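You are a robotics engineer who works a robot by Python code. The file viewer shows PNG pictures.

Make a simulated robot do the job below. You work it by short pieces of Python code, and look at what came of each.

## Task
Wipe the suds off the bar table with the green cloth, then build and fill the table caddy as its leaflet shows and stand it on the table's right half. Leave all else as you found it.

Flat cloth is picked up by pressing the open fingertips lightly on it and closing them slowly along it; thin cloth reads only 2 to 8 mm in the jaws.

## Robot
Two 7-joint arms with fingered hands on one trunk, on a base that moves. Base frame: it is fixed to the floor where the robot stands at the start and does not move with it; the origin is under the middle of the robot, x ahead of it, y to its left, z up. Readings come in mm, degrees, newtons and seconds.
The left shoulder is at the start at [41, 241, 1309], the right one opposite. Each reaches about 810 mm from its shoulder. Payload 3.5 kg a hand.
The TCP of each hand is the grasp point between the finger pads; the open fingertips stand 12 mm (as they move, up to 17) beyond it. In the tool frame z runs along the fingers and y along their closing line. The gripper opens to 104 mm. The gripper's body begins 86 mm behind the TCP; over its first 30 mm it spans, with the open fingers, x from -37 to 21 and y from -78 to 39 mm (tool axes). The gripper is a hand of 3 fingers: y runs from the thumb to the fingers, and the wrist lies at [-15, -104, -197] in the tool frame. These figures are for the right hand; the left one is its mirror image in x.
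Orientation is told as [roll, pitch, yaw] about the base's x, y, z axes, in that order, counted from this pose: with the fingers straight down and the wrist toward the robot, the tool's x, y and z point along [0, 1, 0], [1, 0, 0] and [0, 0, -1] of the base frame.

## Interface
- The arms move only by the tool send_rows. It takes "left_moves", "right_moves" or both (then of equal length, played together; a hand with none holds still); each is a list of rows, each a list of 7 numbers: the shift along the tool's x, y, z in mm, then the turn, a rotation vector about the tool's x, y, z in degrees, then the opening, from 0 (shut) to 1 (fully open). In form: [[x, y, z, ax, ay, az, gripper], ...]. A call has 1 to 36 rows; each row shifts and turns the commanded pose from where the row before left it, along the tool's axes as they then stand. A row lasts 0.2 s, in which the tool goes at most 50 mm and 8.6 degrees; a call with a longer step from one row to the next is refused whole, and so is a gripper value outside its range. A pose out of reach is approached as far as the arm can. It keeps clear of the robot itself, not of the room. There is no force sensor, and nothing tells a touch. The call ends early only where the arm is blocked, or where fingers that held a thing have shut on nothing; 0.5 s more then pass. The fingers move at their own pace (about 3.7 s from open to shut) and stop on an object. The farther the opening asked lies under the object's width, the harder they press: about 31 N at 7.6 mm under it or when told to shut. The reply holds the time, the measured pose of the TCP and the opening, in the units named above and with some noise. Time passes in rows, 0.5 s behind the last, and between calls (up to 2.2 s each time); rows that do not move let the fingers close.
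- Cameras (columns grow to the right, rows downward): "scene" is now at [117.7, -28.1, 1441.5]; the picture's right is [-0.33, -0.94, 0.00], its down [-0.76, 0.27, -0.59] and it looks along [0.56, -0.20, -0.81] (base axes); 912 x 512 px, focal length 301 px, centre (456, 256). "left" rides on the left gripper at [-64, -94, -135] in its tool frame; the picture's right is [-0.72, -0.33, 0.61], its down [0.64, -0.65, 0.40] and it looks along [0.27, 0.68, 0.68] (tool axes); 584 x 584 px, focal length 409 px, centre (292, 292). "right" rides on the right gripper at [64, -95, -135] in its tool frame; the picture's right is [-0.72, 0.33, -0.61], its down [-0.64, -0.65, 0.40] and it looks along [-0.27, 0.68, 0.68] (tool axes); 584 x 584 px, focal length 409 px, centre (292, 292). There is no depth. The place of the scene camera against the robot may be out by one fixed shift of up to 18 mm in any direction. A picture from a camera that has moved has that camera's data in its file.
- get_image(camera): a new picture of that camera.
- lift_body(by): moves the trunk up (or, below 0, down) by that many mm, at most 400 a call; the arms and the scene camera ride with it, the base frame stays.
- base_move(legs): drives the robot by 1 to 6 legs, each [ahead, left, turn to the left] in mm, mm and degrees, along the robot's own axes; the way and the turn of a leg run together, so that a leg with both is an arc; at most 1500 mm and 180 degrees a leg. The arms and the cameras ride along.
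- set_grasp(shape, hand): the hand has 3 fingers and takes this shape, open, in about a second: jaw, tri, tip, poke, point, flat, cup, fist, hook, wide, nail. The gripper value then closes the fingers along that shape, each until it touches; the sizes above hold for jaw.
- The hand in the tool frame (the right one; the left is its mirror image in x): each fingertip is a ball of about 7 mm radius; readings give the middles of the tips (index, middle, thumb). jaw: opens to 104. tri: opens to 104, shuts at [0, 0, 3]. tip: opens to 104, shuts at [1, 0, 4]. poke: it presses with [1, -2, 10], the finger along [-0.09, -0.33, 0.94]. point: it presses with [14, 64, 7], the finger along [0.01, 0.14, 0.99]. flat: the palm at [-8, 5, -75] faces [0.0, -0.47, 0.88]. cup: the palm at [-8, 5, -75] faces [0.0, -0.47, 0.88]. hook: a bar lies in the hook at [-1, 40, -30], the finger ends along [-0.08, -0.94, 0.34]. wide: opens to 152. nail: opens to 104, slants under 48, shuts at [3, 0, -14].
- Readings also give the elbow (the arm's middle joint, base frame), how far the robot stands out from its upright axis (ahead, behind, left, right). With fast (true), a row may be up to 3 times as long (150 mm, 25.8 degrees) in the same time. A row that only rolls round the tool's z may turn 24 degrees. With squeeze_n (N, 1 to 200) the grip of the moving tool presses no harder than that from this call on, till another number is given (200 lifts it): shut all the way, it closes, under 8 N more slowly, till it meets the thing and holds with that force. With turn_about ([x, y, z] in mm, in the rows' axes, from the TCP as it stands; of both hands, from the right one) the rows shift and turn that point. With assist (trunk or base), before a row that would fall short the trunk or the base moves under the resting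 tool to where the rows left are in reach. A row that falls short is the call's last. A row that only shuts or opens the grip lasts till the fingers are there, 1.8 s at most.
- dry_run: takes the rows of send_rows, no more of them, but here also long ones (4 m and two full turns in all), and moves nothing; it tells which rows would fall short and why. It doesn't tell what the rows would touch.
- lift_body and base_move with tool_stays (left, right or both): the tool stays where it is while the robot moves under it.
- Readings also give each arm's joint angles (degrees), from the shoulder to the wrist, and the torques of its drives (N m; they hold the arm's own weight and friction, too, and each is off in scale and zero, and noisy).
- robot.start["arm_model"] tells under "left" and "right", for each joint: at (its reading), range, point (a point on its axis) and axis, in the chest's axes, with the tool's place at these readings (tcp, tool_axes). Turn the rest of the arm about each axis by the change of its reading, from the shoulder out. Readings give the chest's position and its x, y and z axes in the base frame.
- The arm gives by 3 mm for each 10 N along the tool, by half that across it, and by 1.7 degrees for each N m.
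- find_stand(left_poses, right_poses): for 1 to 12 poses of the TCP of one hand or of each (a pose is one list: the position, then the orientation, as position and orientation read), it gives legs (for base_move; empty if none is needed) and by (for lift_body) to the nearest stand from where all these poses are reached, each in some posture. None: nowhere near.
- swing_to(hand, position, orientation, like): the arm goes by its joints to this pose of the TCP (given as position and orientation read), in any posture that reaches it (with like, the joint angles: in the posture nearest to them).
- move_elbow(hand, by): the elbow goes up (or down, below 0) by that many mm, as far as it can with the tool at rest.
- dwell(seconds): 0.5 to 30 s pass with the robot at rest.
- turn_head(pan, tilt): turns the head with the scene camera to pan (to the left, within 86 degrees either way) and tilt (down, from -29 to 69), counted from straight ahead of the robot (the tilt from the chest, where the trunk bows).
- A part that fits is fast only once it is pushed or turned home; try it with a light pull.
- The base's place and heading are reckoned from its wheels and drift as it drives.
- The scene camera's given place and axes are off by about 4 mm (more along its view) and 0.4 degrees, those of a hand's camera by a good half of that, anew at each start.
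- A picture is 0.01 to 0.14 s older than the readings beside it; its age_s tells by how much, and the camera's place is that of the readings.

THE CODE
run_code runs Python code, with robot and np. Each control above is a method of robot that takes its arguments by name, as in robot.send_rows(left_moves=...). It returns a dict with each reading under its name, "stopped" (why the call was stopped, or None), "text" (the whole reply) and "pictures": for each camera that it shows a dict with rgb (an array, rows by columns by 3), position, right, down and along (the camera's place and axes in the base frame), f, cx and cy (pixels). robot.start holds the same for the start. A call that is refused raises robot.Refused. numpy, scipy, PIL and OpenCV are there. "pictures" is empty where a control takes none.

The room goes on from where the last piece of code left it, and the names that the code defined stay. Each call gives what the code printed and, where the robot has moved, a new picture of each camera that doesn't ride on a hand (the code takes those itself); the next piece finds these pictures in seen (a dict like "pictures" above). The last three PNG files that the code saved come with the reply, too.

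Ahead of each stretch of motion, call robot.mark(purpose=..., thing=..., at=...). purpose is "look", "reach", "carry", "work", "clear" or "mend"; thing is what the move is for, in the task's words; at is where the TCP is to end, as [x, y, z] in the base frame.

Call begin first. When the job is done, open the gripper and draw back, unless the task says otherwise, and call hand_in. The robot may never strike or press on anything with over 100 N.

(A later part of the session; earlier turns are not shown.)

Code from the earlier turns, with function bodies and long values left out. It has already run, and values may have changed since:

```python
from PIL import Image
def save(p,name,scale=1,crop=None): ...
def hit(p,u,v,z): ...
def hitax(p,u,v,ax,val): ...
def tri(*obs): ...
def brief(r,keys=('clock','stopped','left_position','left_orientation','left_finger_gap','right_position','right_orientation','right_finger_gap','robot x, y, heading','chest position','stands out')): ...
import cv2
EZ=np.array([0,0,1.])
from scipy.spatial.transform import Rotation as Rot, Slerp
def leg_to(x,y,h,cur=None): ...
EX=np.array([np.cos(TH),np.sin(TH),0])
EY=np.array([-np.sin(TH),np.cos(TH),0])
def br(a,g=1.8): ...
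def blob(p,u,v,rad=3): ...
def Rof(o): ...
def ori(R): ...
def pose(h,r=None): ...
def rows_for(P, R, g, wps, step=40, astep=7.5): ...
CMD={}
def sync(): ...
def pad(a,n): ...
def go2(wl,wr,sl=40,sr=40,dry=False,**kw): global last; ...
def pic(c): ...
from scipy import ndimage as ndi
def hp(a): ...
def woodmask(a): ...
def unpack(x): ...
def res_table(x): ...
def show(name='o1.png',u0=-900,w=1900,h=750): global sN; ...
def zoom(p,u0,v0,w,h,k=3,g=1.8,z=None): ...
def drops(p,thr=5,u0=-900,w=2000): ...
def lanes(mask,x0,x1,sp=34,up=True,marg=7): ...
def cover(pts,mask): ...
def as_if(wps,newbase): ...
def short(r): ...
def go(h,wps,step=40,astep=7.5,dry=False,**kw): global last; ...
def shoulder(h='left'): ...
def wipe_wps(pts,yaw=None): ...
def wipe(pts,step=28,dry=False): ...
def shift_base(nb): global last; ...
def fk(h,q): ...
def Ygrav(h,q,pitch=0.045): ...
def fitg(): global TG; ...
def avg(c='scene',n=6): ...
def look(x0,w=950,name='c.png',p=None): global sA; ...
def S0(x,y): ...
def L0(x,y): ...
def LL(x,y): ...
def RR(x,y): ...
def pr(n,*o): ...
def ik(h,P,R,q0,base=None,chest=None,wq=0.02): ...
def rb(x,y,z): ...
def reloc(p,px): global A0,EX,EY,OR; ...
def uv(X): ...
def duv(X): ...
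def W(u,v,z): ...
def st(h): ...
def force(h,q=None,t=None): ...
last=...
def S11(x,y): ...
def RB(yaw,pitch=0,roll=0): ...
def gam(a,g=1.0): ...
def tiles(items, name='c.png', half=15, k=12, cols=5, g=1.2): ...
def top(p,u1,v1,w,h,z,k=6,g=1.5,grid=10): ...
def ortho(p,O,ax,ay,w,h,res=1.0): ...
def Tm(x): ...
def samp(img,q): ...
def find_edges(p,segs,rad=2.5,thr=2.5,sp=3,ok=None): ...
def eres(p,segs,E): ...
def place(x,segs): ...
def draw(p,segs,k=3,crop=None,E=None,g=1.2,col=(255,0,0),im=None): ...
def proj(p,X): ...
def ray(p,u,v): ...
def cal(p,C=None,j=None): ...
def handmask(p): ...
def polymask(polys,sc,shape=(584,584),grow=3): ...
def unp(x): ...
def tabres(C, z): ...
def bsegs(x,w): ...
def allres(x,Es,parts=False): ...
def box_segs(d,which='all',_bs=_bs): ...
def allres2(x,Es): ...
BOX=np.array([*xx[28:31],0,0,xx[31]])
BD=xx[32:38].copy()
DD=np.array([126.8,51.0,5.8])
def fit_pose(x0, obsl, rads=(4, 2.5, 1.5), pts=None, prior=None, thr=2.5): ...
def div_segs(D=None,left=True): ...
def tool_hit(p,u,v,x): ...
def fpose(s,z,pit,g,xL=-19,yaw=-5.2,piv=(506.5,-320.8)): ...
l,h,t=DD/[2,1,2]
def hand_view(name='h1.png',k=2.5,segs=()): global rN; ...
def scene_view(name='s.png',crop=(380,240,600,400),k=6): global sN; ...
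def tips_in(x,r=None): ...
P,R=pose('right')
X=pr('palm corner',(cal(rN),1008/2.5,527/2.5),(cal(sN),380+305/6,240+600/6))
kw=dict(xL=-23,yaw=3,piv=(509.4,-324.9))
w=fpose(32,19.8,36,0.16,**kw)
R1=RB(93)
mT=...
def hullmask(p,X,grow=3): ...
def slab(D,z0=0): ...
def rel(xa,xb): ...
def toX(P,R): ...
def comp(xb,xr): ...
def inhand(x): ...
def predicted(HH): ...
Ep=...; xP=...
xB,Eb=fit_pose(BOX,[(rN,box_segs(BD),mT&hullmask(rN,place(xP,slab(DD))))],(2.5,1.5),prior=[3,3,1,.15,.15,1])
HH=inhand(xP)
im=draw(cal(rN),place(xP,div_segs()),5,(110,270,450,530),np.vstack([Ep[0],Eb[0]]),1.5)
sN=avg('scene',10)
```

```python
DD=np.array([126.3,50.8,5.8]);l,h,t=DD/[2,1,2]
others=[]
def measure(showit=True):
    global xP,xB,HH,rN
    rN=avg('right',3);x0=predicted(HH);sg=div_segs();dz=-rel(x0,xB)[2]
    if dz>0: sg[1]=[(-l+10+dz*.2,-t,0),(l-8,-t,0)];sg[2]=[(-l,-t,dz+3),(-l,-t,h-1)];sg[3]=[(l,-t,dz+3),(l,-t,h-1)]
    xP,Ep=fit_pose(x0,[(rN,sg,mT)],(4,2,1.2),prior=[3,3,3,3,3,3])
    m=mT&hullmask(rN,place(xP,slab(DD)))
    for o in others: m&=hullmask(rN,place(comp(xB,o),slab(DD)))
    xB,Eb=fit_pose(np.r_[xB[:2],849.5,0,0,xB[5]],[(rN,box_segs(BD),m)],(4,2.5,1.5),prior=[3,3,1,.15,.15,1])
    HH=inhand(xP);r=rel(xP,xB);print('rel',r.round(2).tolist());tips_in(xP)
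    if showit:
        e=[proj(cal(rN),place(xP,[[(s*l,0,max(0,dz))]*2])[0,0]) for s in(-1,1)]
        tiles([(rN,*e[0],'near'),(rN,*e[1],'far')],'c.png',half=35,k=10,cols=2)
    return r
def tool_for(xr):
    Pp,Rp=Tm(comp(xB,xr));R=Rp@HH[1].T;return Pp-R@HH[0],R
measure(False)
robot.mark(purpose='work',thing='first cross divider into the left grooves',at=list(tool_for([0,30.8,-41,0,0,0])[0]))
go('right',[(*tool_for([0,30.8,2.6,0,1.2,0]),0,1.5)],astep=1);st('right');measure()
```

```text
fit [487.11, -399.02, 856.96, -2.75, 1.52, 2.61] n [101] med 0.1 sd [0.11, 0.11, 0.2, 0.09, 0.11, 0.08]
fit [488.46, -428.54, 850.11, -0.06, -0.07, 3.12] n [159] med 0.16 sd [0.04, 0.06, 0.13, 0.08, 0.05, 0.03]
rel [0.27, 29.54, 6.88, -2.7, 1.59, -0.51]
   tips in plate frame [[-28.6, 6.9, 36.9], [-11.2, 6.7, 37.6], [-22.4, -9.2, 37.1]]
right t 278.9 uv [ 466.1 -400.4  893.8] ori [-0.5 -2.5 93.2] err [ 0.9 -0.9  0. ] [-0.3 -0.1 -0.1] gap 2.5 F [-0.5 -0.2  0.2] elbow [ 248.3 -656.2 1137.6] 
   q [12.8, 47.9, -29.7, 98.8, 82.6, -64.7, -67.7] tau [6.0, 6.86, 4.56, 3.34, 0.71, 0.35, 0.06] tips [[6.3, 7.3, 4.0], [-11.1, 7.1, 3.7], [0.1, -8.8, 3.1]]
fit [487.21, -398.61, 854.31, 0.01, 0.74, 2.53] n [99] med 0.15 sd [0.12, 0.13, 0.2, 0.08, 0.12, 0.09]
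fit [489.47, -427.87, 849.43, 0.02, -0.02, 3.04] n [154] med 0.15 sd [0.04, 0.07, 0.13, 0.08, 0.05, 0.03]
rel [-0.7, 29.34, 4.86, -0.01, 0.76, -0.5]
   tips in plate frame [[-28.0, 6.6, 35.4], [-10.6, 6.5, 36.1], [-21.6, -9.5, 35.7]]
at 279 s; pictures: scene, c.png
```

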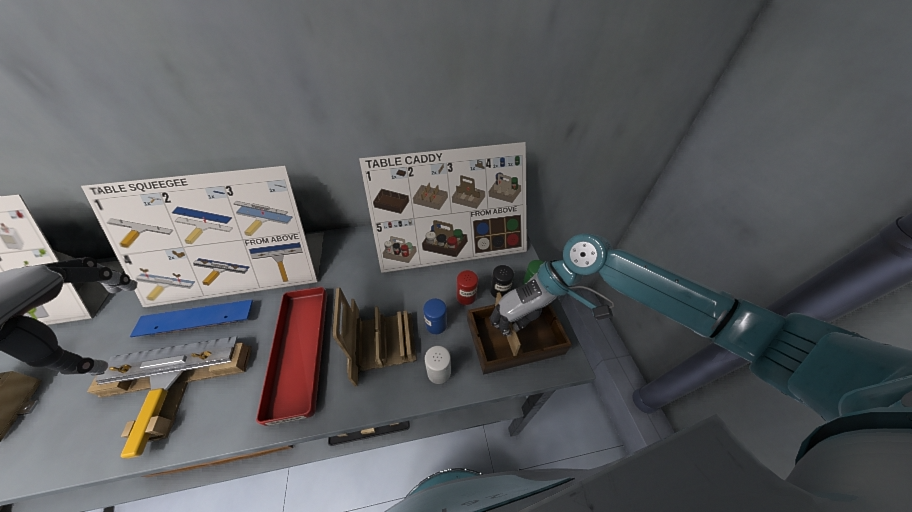

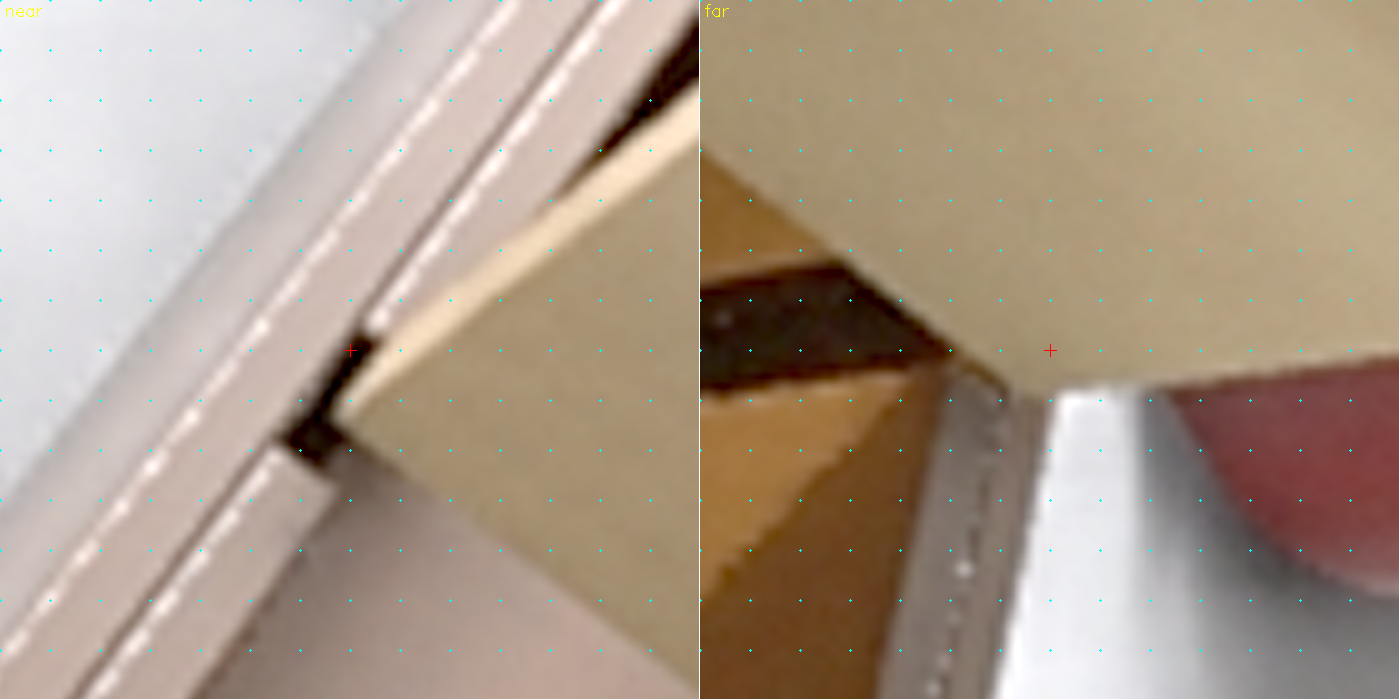

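```python
def measure(showit=True,pts=None,rads=(2,1.2),new=True):
    global xP,xB,HH,rN
    if new: rN=avg('right',3)
    x0=predicted(HH);sg=div_segs()+[[(-l,t,1),(-l,t,h-1)]];dz=-rel(x0,xB)[2]
    if dz>0: sg[1]=[(-l+10+dz*.2,-t,0),(l-8,-t,0)];sg[2]=[(-l,-t,dz+3),(-l,-t,h-1)];sg[3]=[(l,-t,dz+3),(l,-t,h-1)];sg[-1]=[(-l,t,dz+3),(-l,t,h-1)]
    xP,Ep=fit_pose(x0,[(rN,sg,mT)],rads,prior=[3,3,3,3,3,3],pts=[(rN,X,q) for X,q in pts] if pts else None)
    m=mT&hullmask(rN,place(xP,slab(DD)))
    for o in others: m&=hullmask(rN,place(comp(xB,o),slab(DD)))
    xB,Eb=fit_pose(np.r_[xB[:2],849.5,0,0,xB[5]],[(rN,box_segs(BD),m)],(4,2.5,1.5),prior=[3,3,1,.15,.15,1])
    HH=inhand(xP);r=rel(xP,xB);print('rel',r.round(2).tolist());tips_in(xP)
    if showit:
        Image.fromarray(draw(cal(rN),place(xP,sg),5,(110,270,450,530),np.vstack([Ep[0],Eb[0]]),1.5)).save('c.png')
    return r
measure(pts=[((-l,-t,h),(522/2.5,762/2.5)),((-l,-t,0),(376/2.5,880/2.5)),((l,-t,h),(1063/2.5,1219/2.5)),((l,-t,0),(850/2.5,1246/2.5))],rads=(1.5,1.2))
```

```text
fit [488.53, -398.01, 853.33, -0.27, 1.0, 2.76] n [124] med 0.17 sd [0.08, 0.1, 0.16, 0.08, 0.09, 0.07]
fit [489.48, -427.87, 849.41, 0.03, -0.01, 3.03] n [158] med 0.16 sd [0.04, 0.07, 0.13, 0.08, 0.05, 0.03]
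rel [0.63, 29.87, 3.9, -0.3, 1.02, -0.27]
   tips in plate frame [[-29.5, 6.0, 36.3], [-12.1, 5.9, 37.0], [-23.2, -10.1, 36.5]]
at 279 s; pictures: c.png
```

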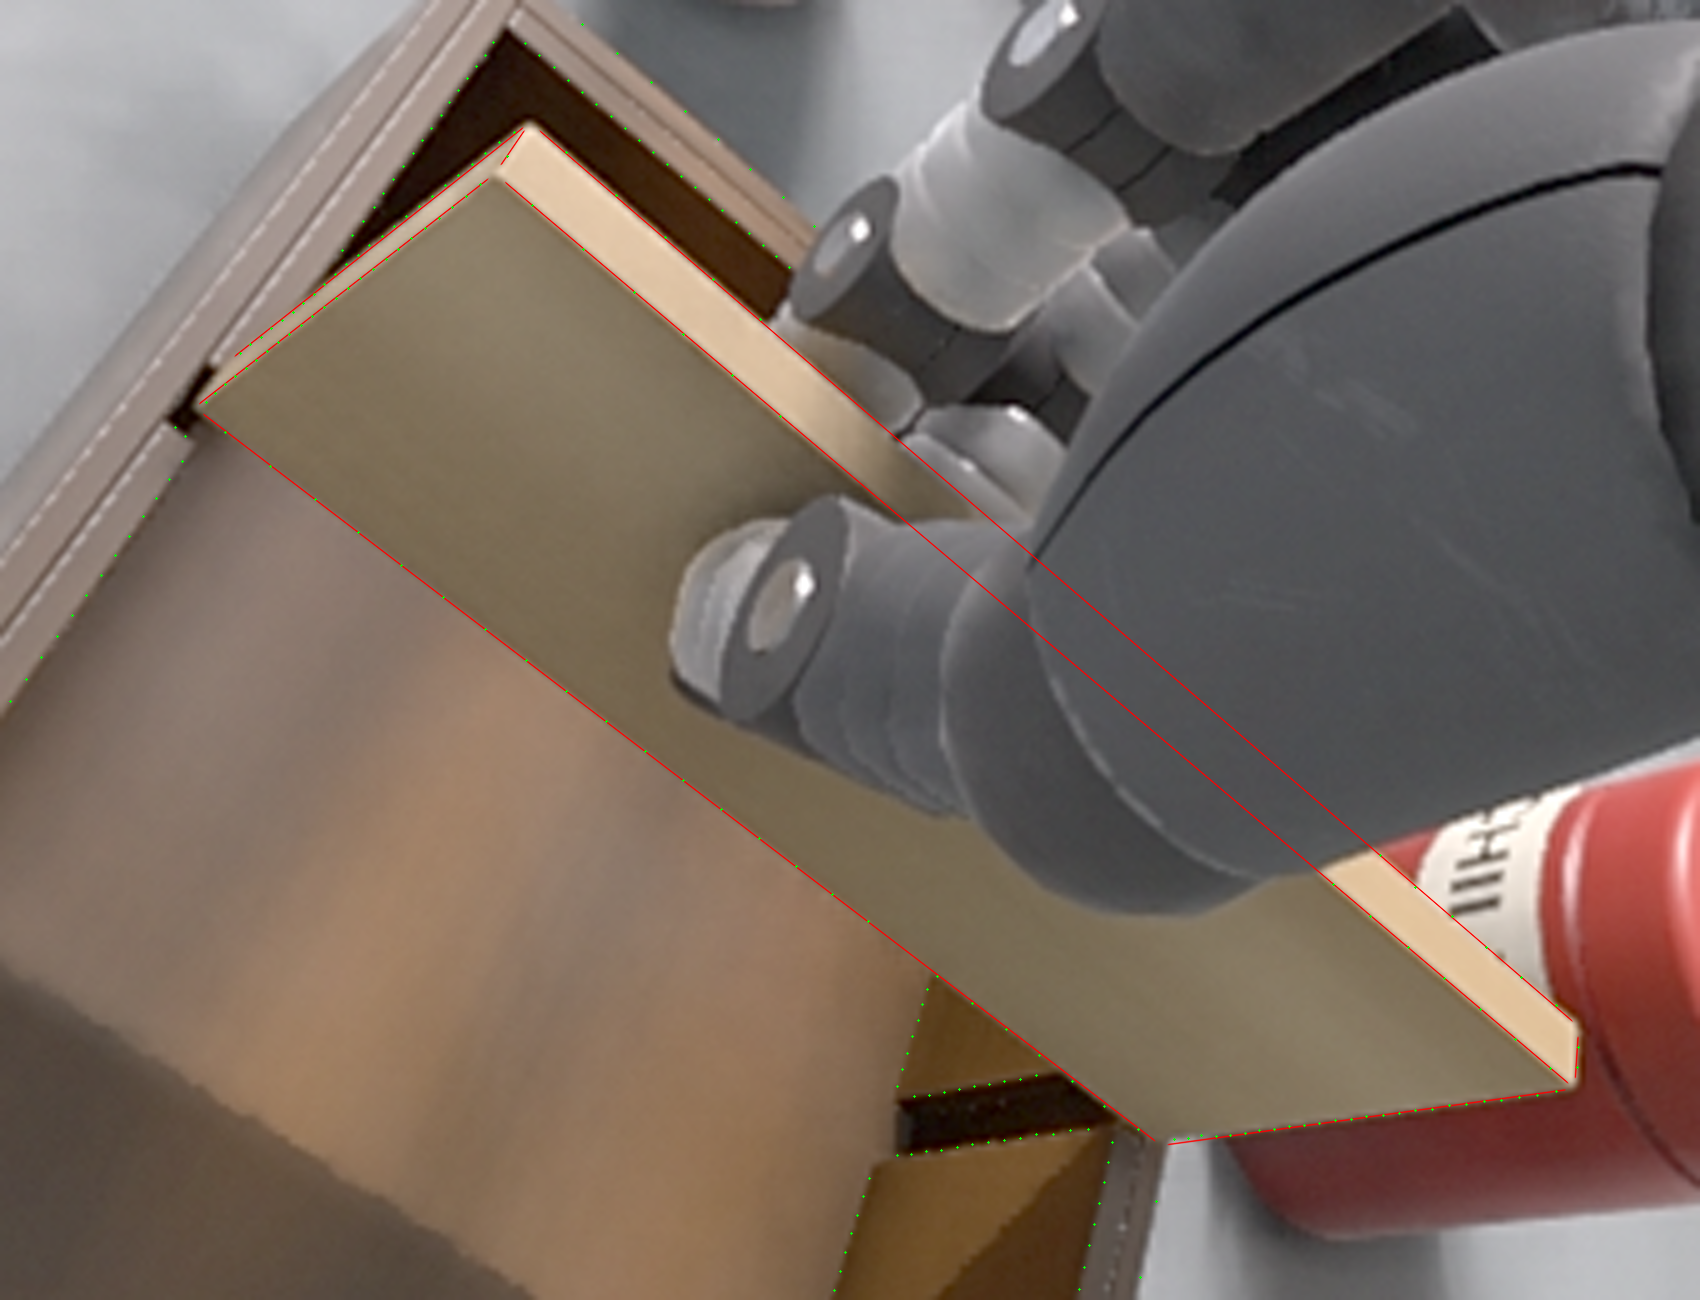

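```python
def corr(xr,gain=1.0):
    # command that moves the part from its measured place to xr (relative to the box)
    Pp,Rp=Tm(xP);Pt,Rt=Tm(comp(xB,xr));D=Rt@Rp.T;P,R=CMD['right']
    return Pt+D@(P-Pp),D@R
go('right',[(*corr([0,30.8,1.2,0,0.5,0]),0,1.2)],astep=1);st('right');measure()
```

```text
right t 280.0 uv [ 464.1 -397.9  891.5] ori [-1.1 -2.9 93.7] err [-0.1  1.1  0.6] [-0.2 -0.2  0.1] gap 2.5 F [-0.5 -0.6  1.7] elbow [ 247.3 -656.4 1136.2] 
   q [12.1, 47.8, -29.7, 99.0, 82.6, -63.9, -68.7] tau [5.74, 6.19, 4.27, 2.95, 0.6, 0.29, 0.08] tips [[6.3, 7.3, 4.0], [-11.1, 7.1, 3.7], [0.1, -8.8, 3.1]]
fit [486.51, -395.55, 850.55, -0.08, 0.3, 2.93] n [96] med 0.21 sd [0.11, 0.21, 0.22, 0.15, 0.11, 0.13]
fit [489.18, -428.33, 849.69, 0.04, -0.11, 3.12] n [153] med 0.16 sd [0.05, 0.06, 0.13, 0.08, 0.05, 0.03]
rel [-0.88, 32.88, 0.85, -0.11, 0.41, -0.19]
   tips in plate frame [[-29.0, 6.2, 37.1], [-11.7, 6.2, 37.8], [-22.6, -9.9, 37.3]]
at 280 s; pictures: scene, c.png
```

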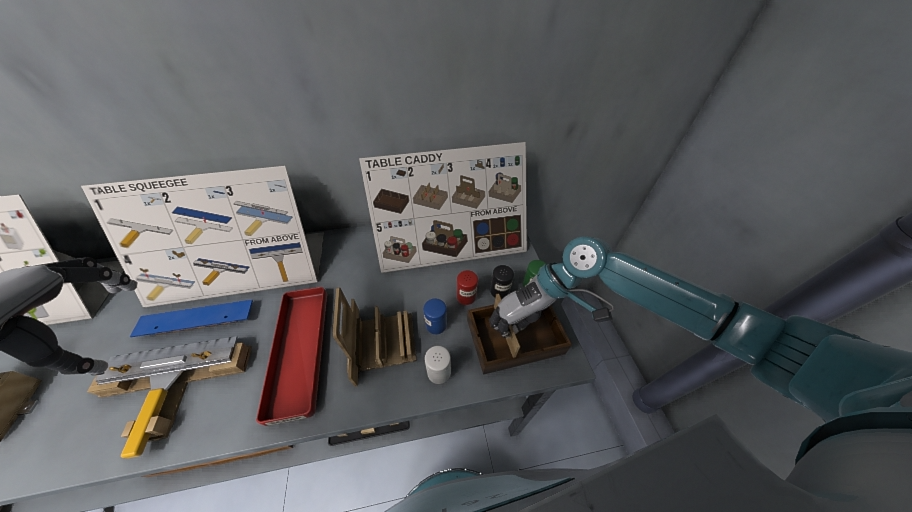

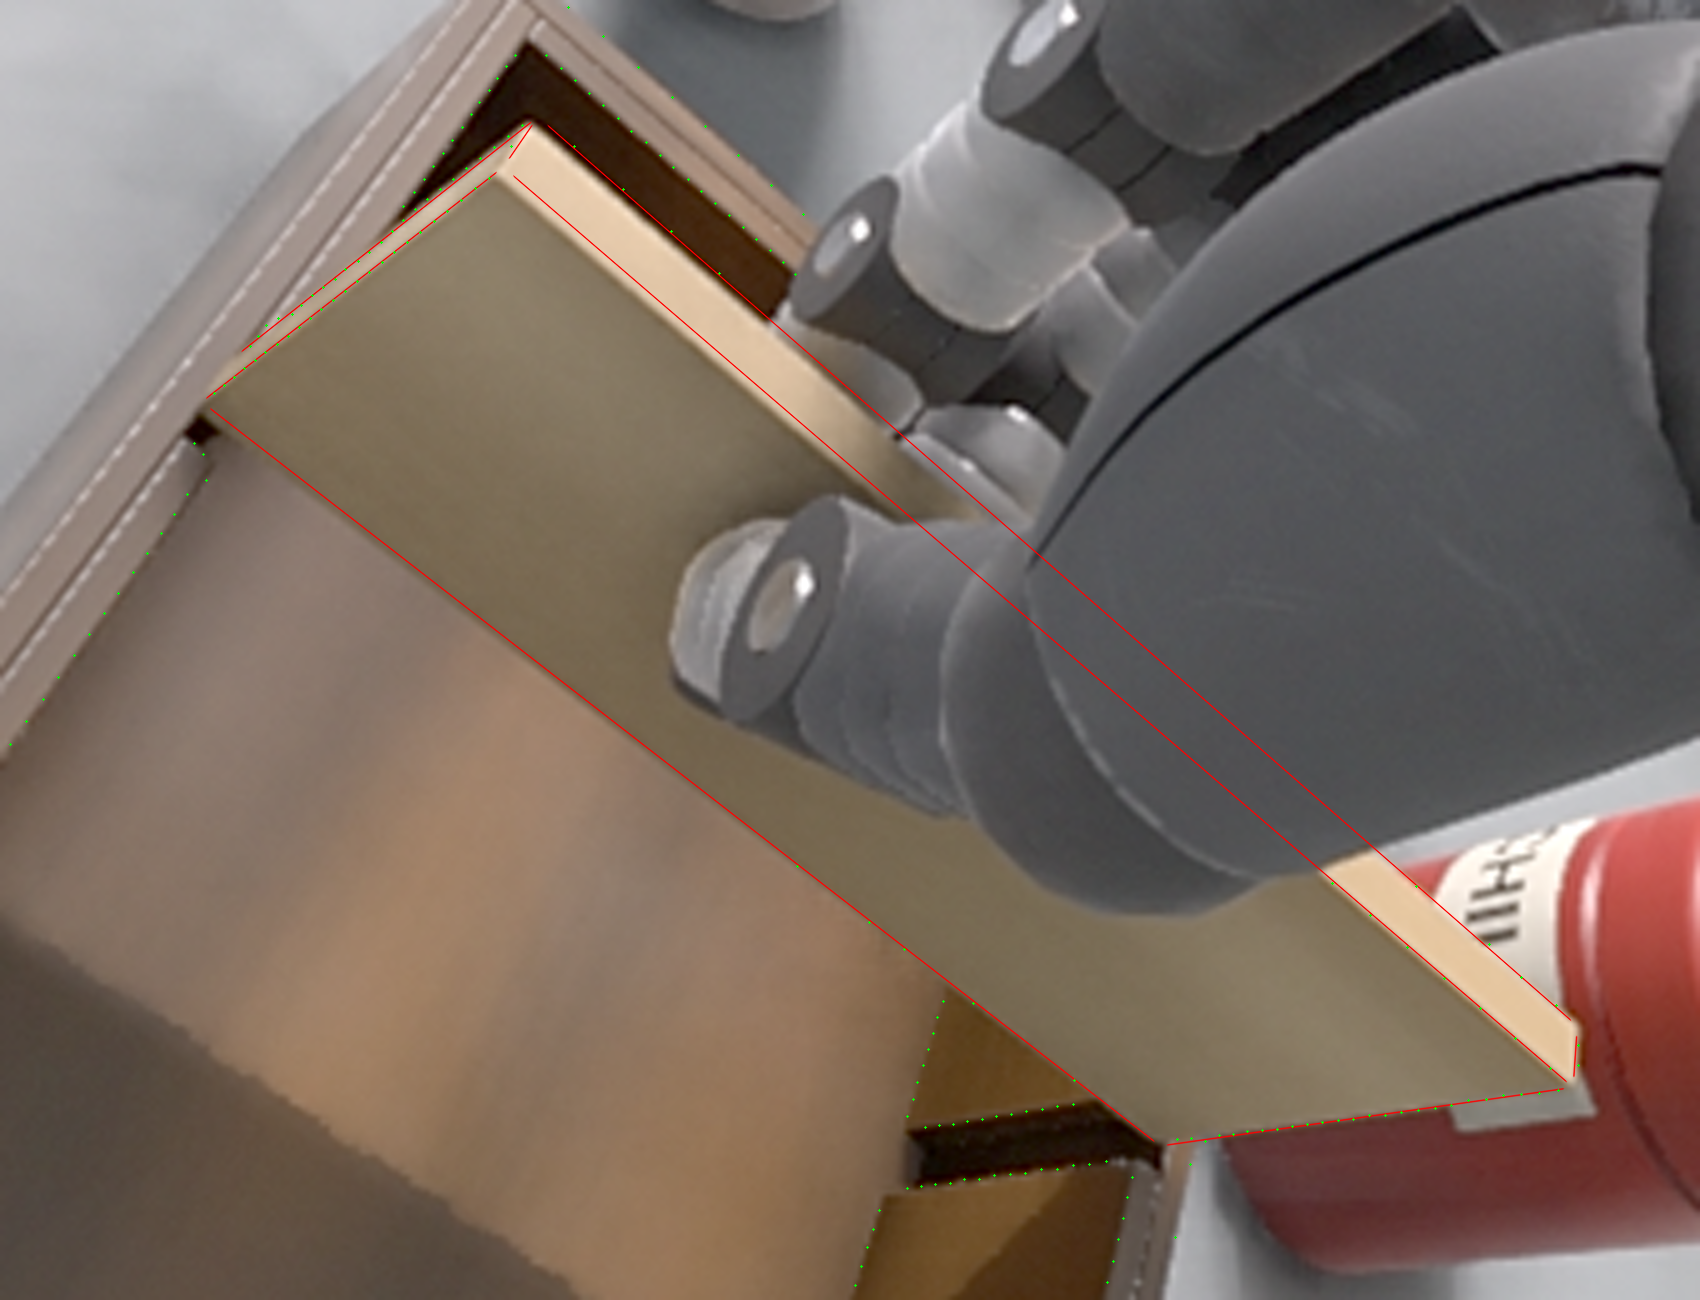

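```python
def camT(p):
    c=cal(p);return c['position'],np.stack([c['right'],c['down'],c['along']],1)
def inhand(x):
    P,R=camT(rN);Pp,Rp=Tm(x);return R.T@(Pp-P),R.T@Rp
def predicted(HH):
    P,R=camT(rN);return toX(P+R@HH[0],R@HH[1])
def corr(xr,k=0.7):
    Pp,Rp=Tm(xP);Pt,Rt=Tm(comp(xB,xr));D=Rt@Rp.T;P,R=CMD['right'];Pm,Rm=pose('right')
    P=P+k*(Pm-P);R=Rot.from_rotvec(k*Rot.from_matrix(Rm@R.T).as_rotvec()).as_matrix()@R
    return Pt+D@(P-Pp),D@R
measure(False,pts=[((-l,-t,h),(522/2.5,762/2.5)),((-l,-t,0),(376/2.5,880/2.5)),((l,-t,h),(1063/2.5,1219/2.5)),((l,-t,0),(850/2.5,1246/2.5))],rads=(1.5,1.2))
w=corr([0,30.7,0.3,0,0.3,0]);print(duv(w[0]-CMD['right'][0]))
go('right',[(*w,0,0.6)],astep=1);st('right');measure()
```

```text
fit [400.44, -473.83, 976.19, -38.04, 40.74, -155.82] n [0] med 0.0 sd [3.0, 3.0, 3.0, 3.0, 3.0, 3.0]
fit [489.04, -428.43, 850.04, -0.11, -0.04, 3.18] n [118] med 0.17 sd [0.05, 0.07, 0.16, 0.11, 0.07, 0.03]
rel [-90.89, -40.67, 126.13, -38.2, 40.74, -159.1]
   tips in plate frame [[-7.4, 34.6, -129.3], [-20.1, 45.8, -133.3], [-7.6, 48.1, -118.6]]
[   8.2   41.8 -163.5]
STOPPED 144 stopped in row 14 (right hand): the arm was blocked; the commanded pose is now the measured one []
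right t 313.1 uv [ 470.8 -374.2  820.5] ori [  -9.6   26.8 -194.3] err [0. 0. 0.] [0. 0. 0.] gap 4.2 F [-0.4 -0.3  8.5] elbow [ 301.2 -602.  1118.7] 
   q [28.1, 38.4, -57.8, 93.7, 55.5, -75.3, -118.5] tau [5.6, 3.76, 1.82, 1.72, 0.14, -0.16, 0.06] tips [[4.7, 3.0, 2.2], [-11.1, 2.3, 1.5], [8.0, -10.3, 2.1]]
fit [475.73, -458.19, 920.01, -1.2, 31.23, -59.83] n [1] med 0.0 sd [1.83, 2.6, 3.0, 3.0, 3.0, 2.81]
fit [488.83, -428.48, 849.05, -0.07, 0.11, 3.32] n [16] med 0.28 sd [0.15, 0.51, 0.38, 0.15, 0.17, 0.1]
rel [-14.94, -28.98, 70.9, -1.05, 31.24, -63.07]
   tips in plate frame [[-8.7, 36.6, -125.6], [-20.4, 46.9, -128.6], [-2.4, 42.8, -115.1]]
at 313 s; pictures: scene, c.png
```

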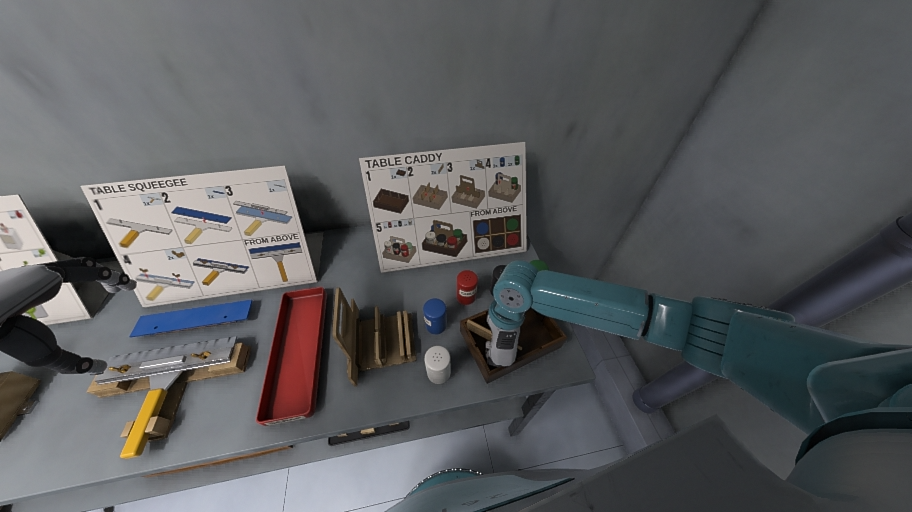

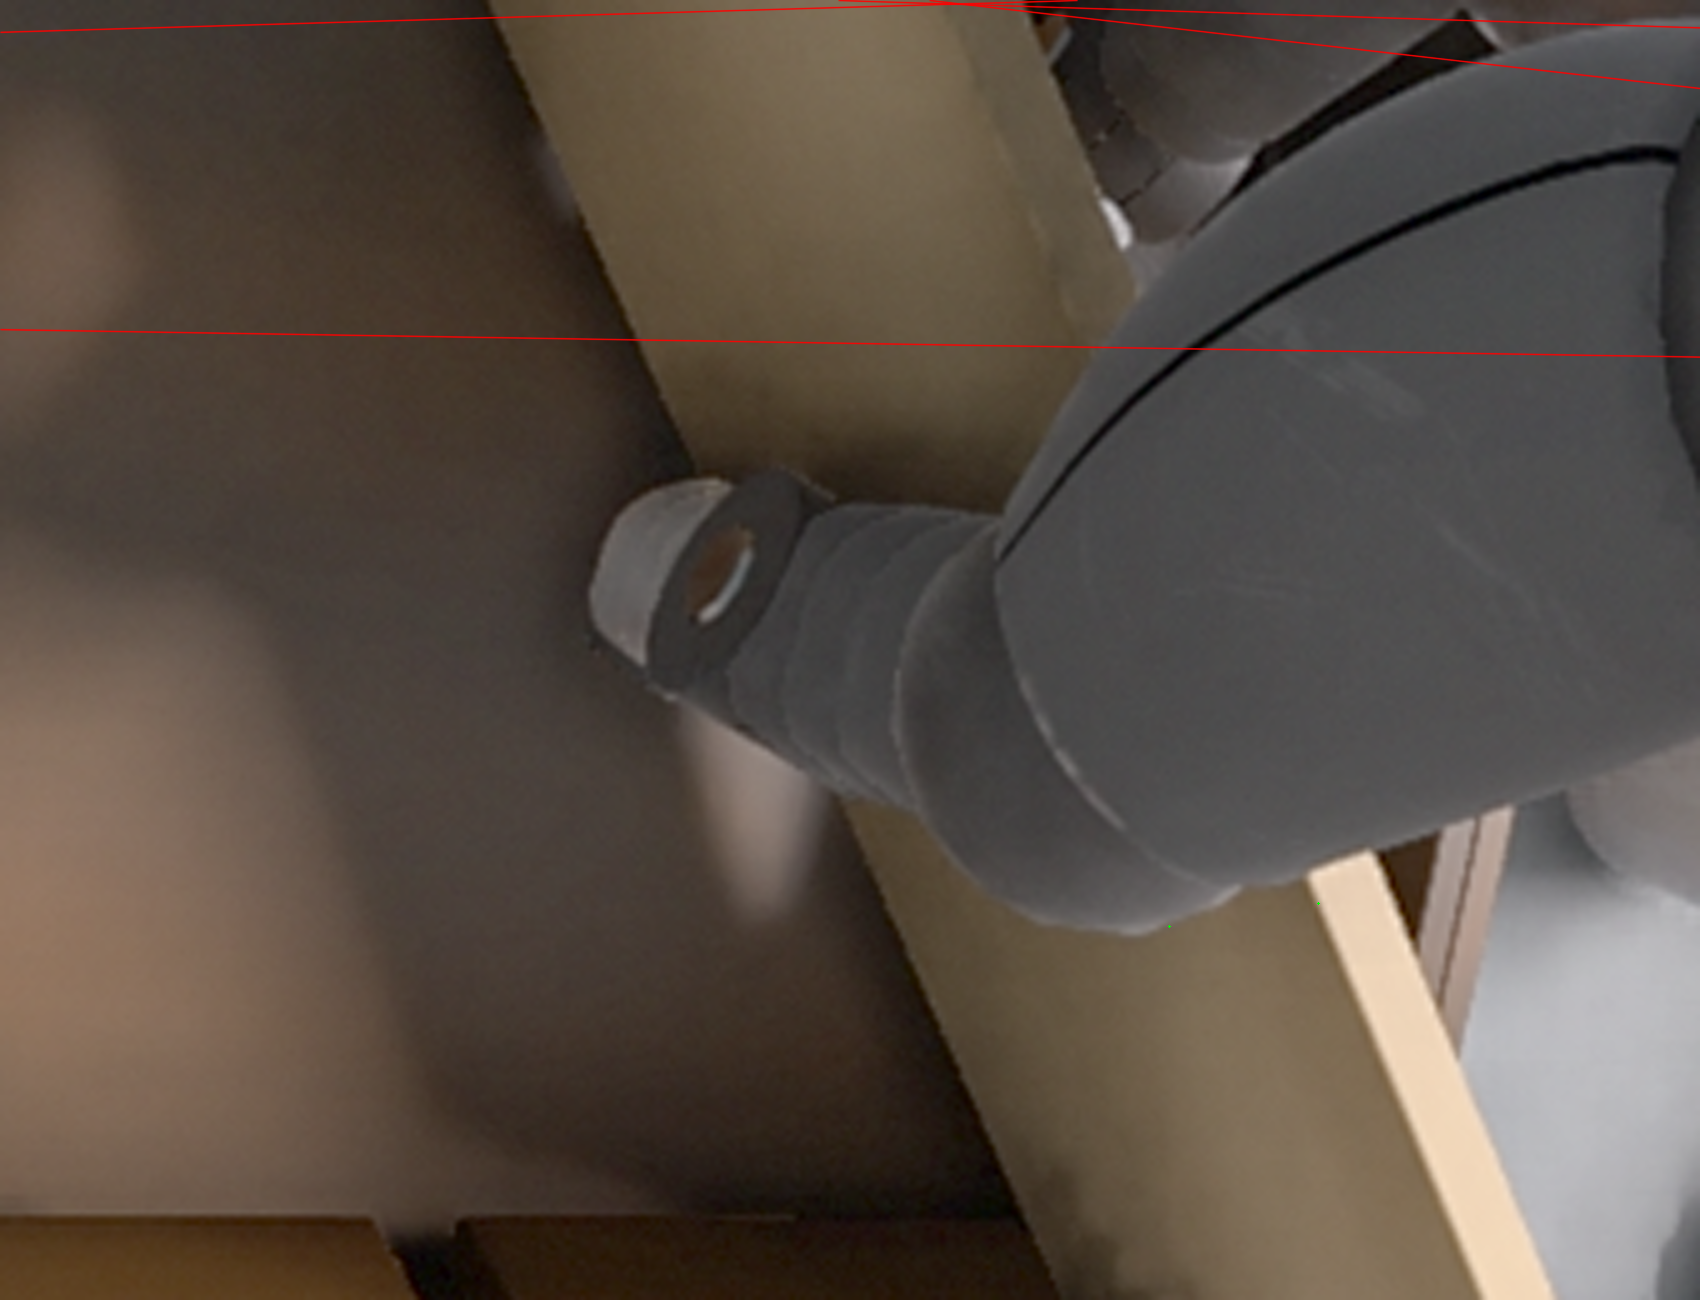

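```python
print(last['text'])
hand_view();scene_view(crop=(400,240,600,400),k=8)
```

```text
clock: 313.1
left_position: [424.6, 171.8, 1141.1]
left_orientation: [0.0, -14.9, 14.6]
left_finger_gap: 82.0
left_shape: jaw
left_fingertips: [[-5.4, 47.2, 4.3], [11.3, 47.6, 4.2], [1.5, -50.0, 3.0]]
left_joint angles: [7.4, 65.0, -2.1, 138.1, 44.2, -68.0, 37.6]
left_joint torques: [6.37, 7.96, 5.38, 1.78, -0.35, 0.57, -0.01]
left_elbow: [18.7, 223.3, 1219.1]
right_position: [581.6, -318.6, 820.5]
right_orientation: [-9.6, 26.8, -179.3]
right_finger_gap: 4.2
right_shape: jaw
right_fingertips: [[4.7, 3.0, 2.2], [-11.1, 2.3, 1.5], [8.0, -10.3, 2.1]]
right_joint angles: [28.1, 38.4, -57.8, 93.7, 55.5, -75.3, -118.5]
right_joint torques: [5.6, 3.76, 1.82, 1.72, 0.14, -0.16, 0.06]
right_elbow: [476.7, -582.5, 1118.7]
right joints allow a turn about the tool's z of: [150.0, -150.0]
trunk travel left (down, up): [-436.0, 318.0]
robot x, y, heading: [166.2, -274.6, 24.6]
stands out: [487.0, 240.0, 590.0, 486.0]
chest position: [178.3, -270.0, 1340.9]
chest axes: [[0.9095, 0.4133, -0.0448], [-0.4137, 0.9104, 0.0001], [0.0408, 0.0184, 0.999]]
head pan, tilt: [-19.9, 50.0]
stopped in row 14 (right hand): the arm was blocked; the commanded pose is now the measured one
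at 313 s; pictures: h1.png, s.png
```

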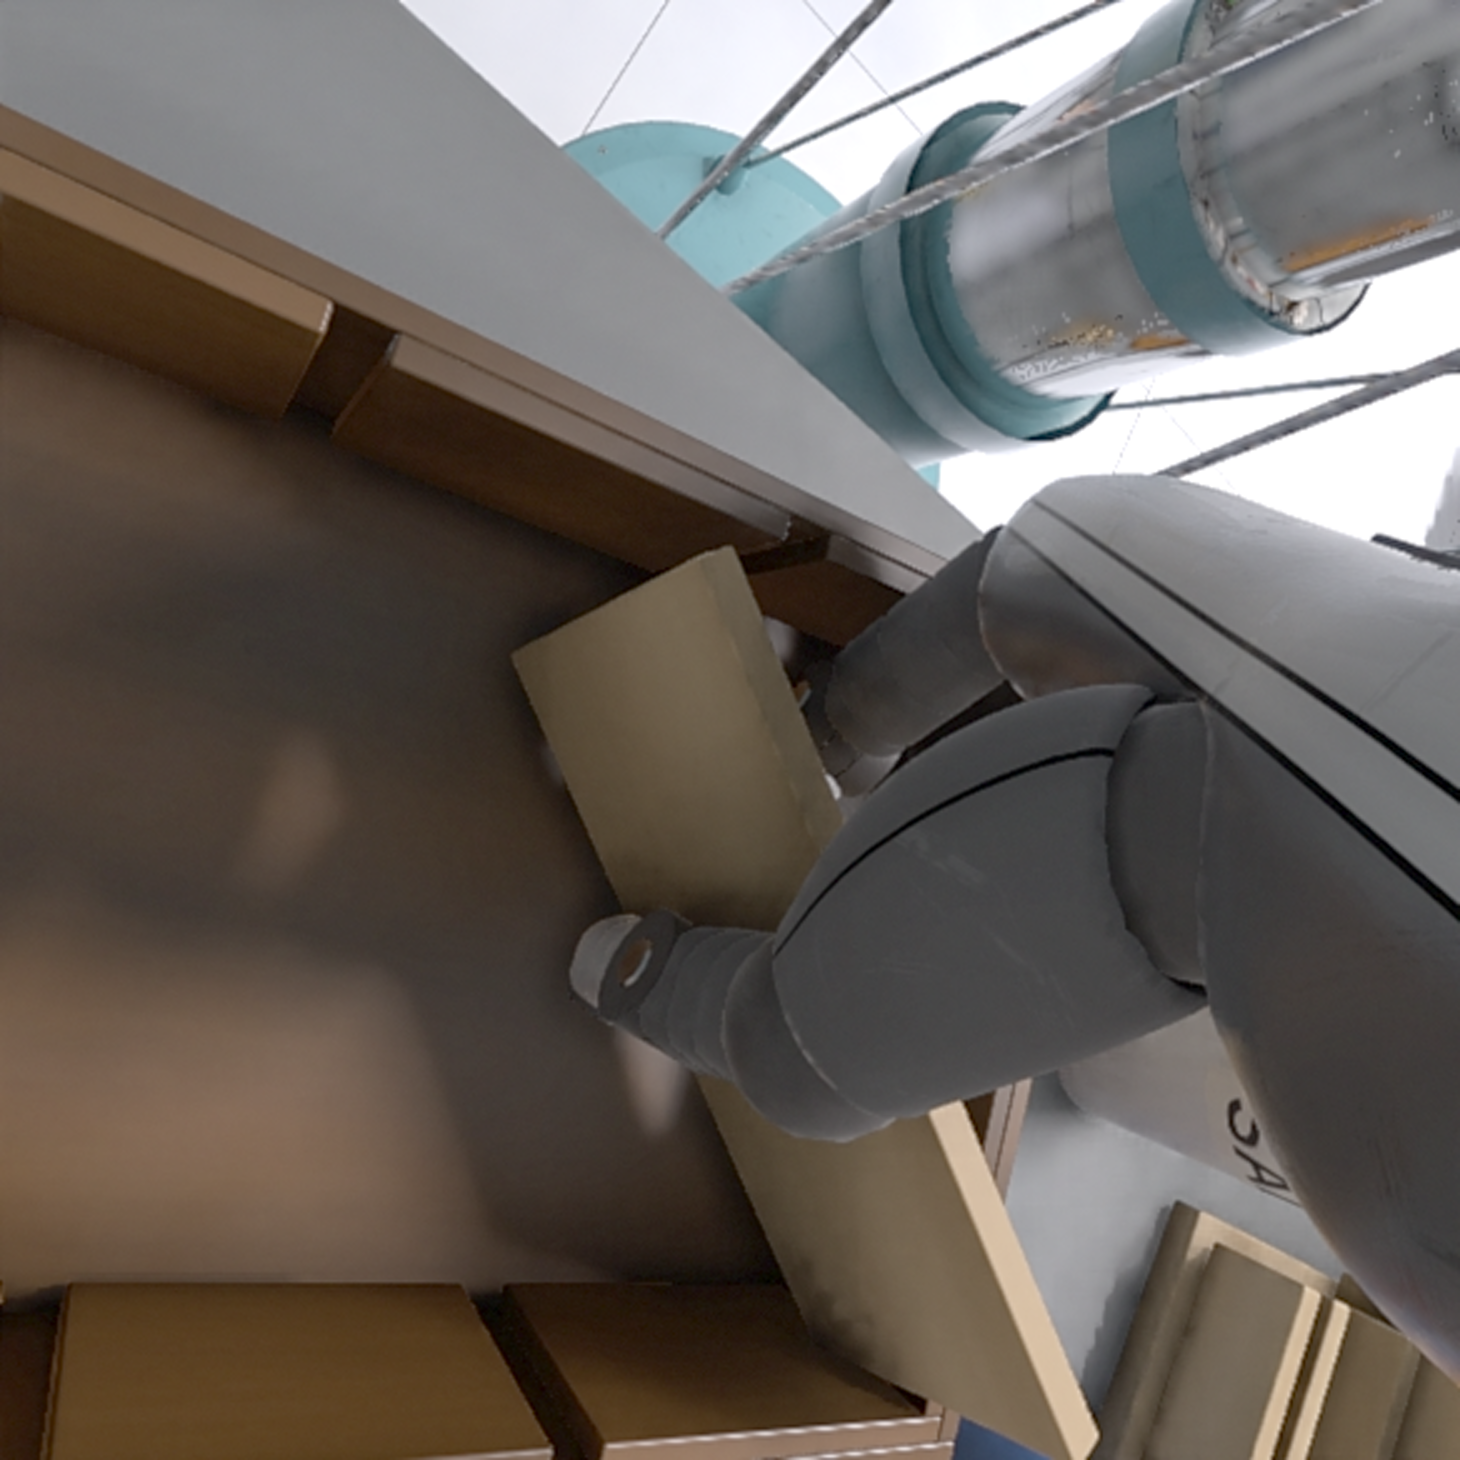

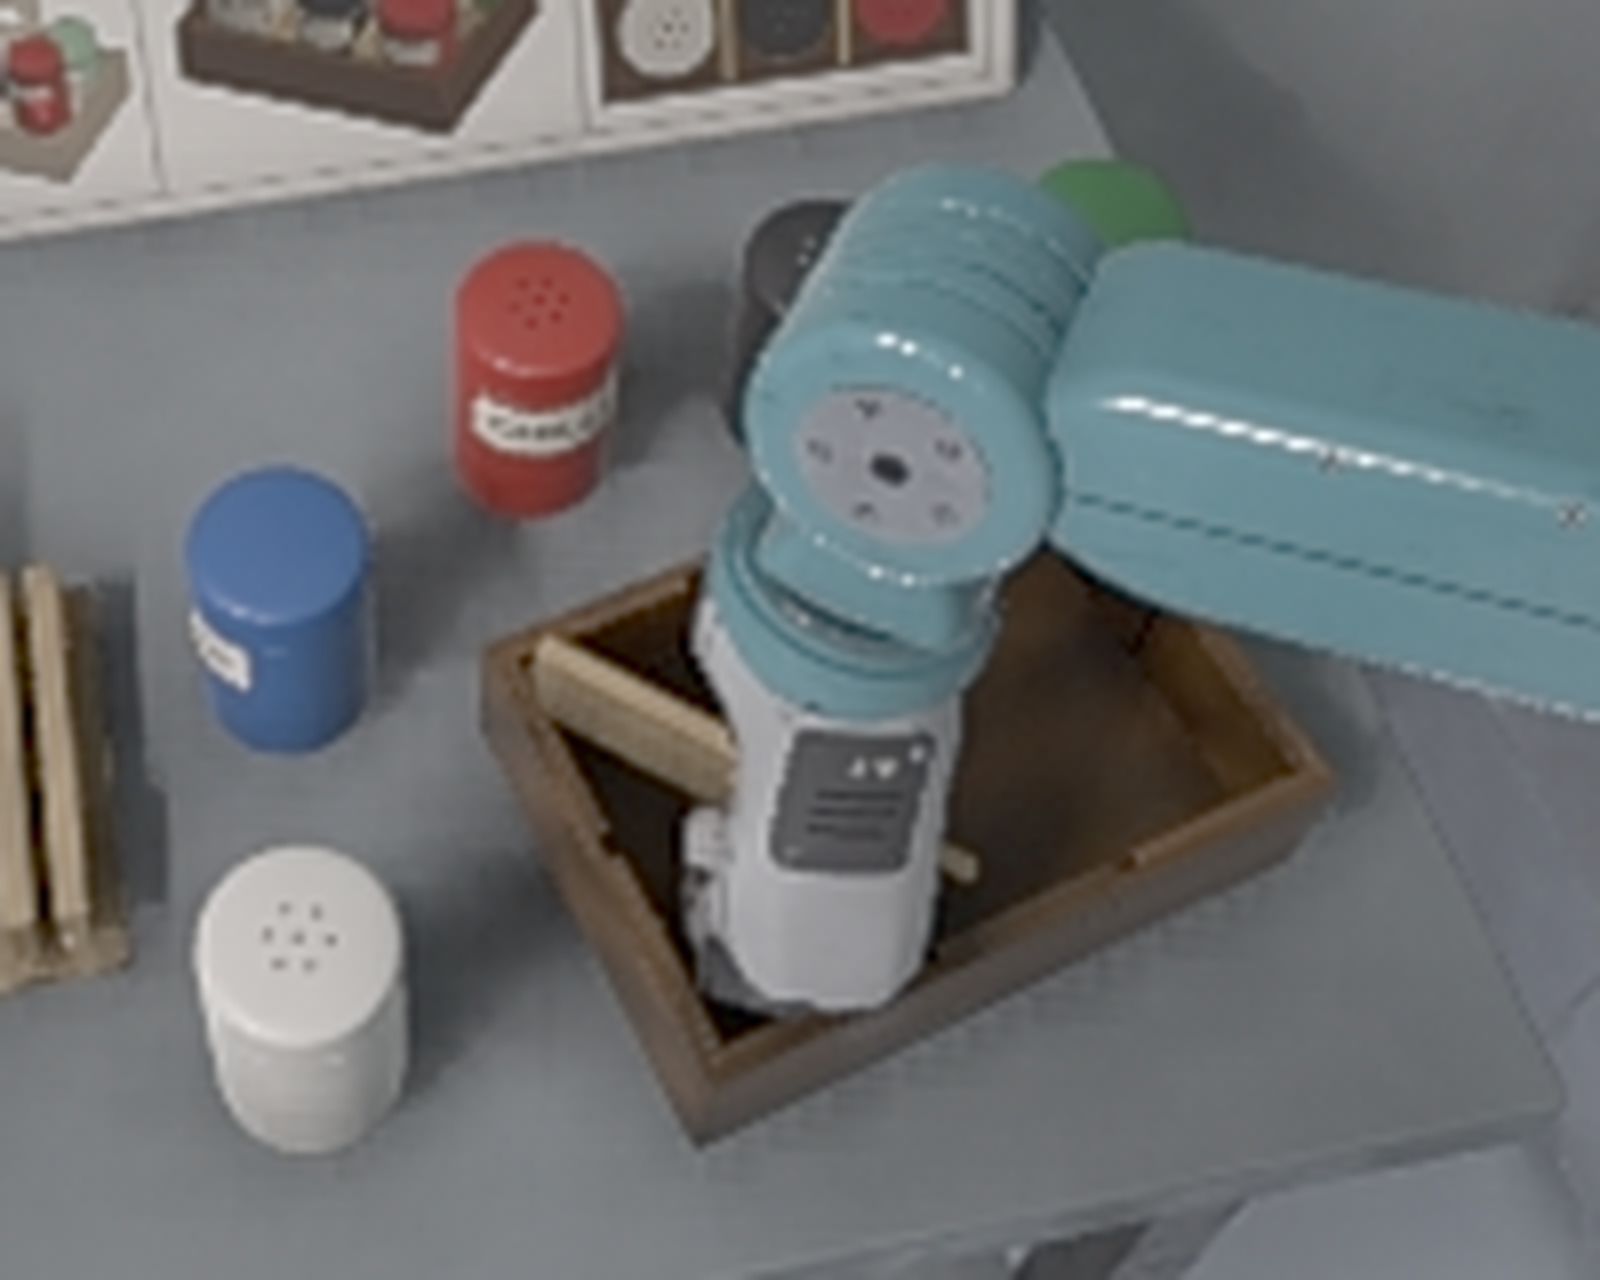

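```python
hand_view('h1.png',2.5)
scene_view('s.png',(400,240,600,400),8)
lN=avg('left',3);save({'rgb':gam(lN['rgb'])},'l.png',2)
print(st('right'),force('right'))
```

```text
right t 313.1 uv [ 470.8 -374.2  820.5] ori [  -9.6   26.8 -194.3] err [0. 0. 0.] [0. 0. 0.] gap 4.2 F [-0.4 -0.3  8.5] elbow [ 301.2 -602.  1118.7] 
   q [28.1, 38.4, -57.8, 93.7, 55.5, -75.3, -118.5] tau [5.6, 3.76, 1.82, 1.72, 0.14, -0.16, 0.06] tips [[4.7, 3.0, 2.2], [-11.1, 2.3, 1.5], [8.0, -10.3, 2.1]]
None [-0.4 -0.3  8.5]
at 313 s; pictures: h1.png, s.png, l.png
```

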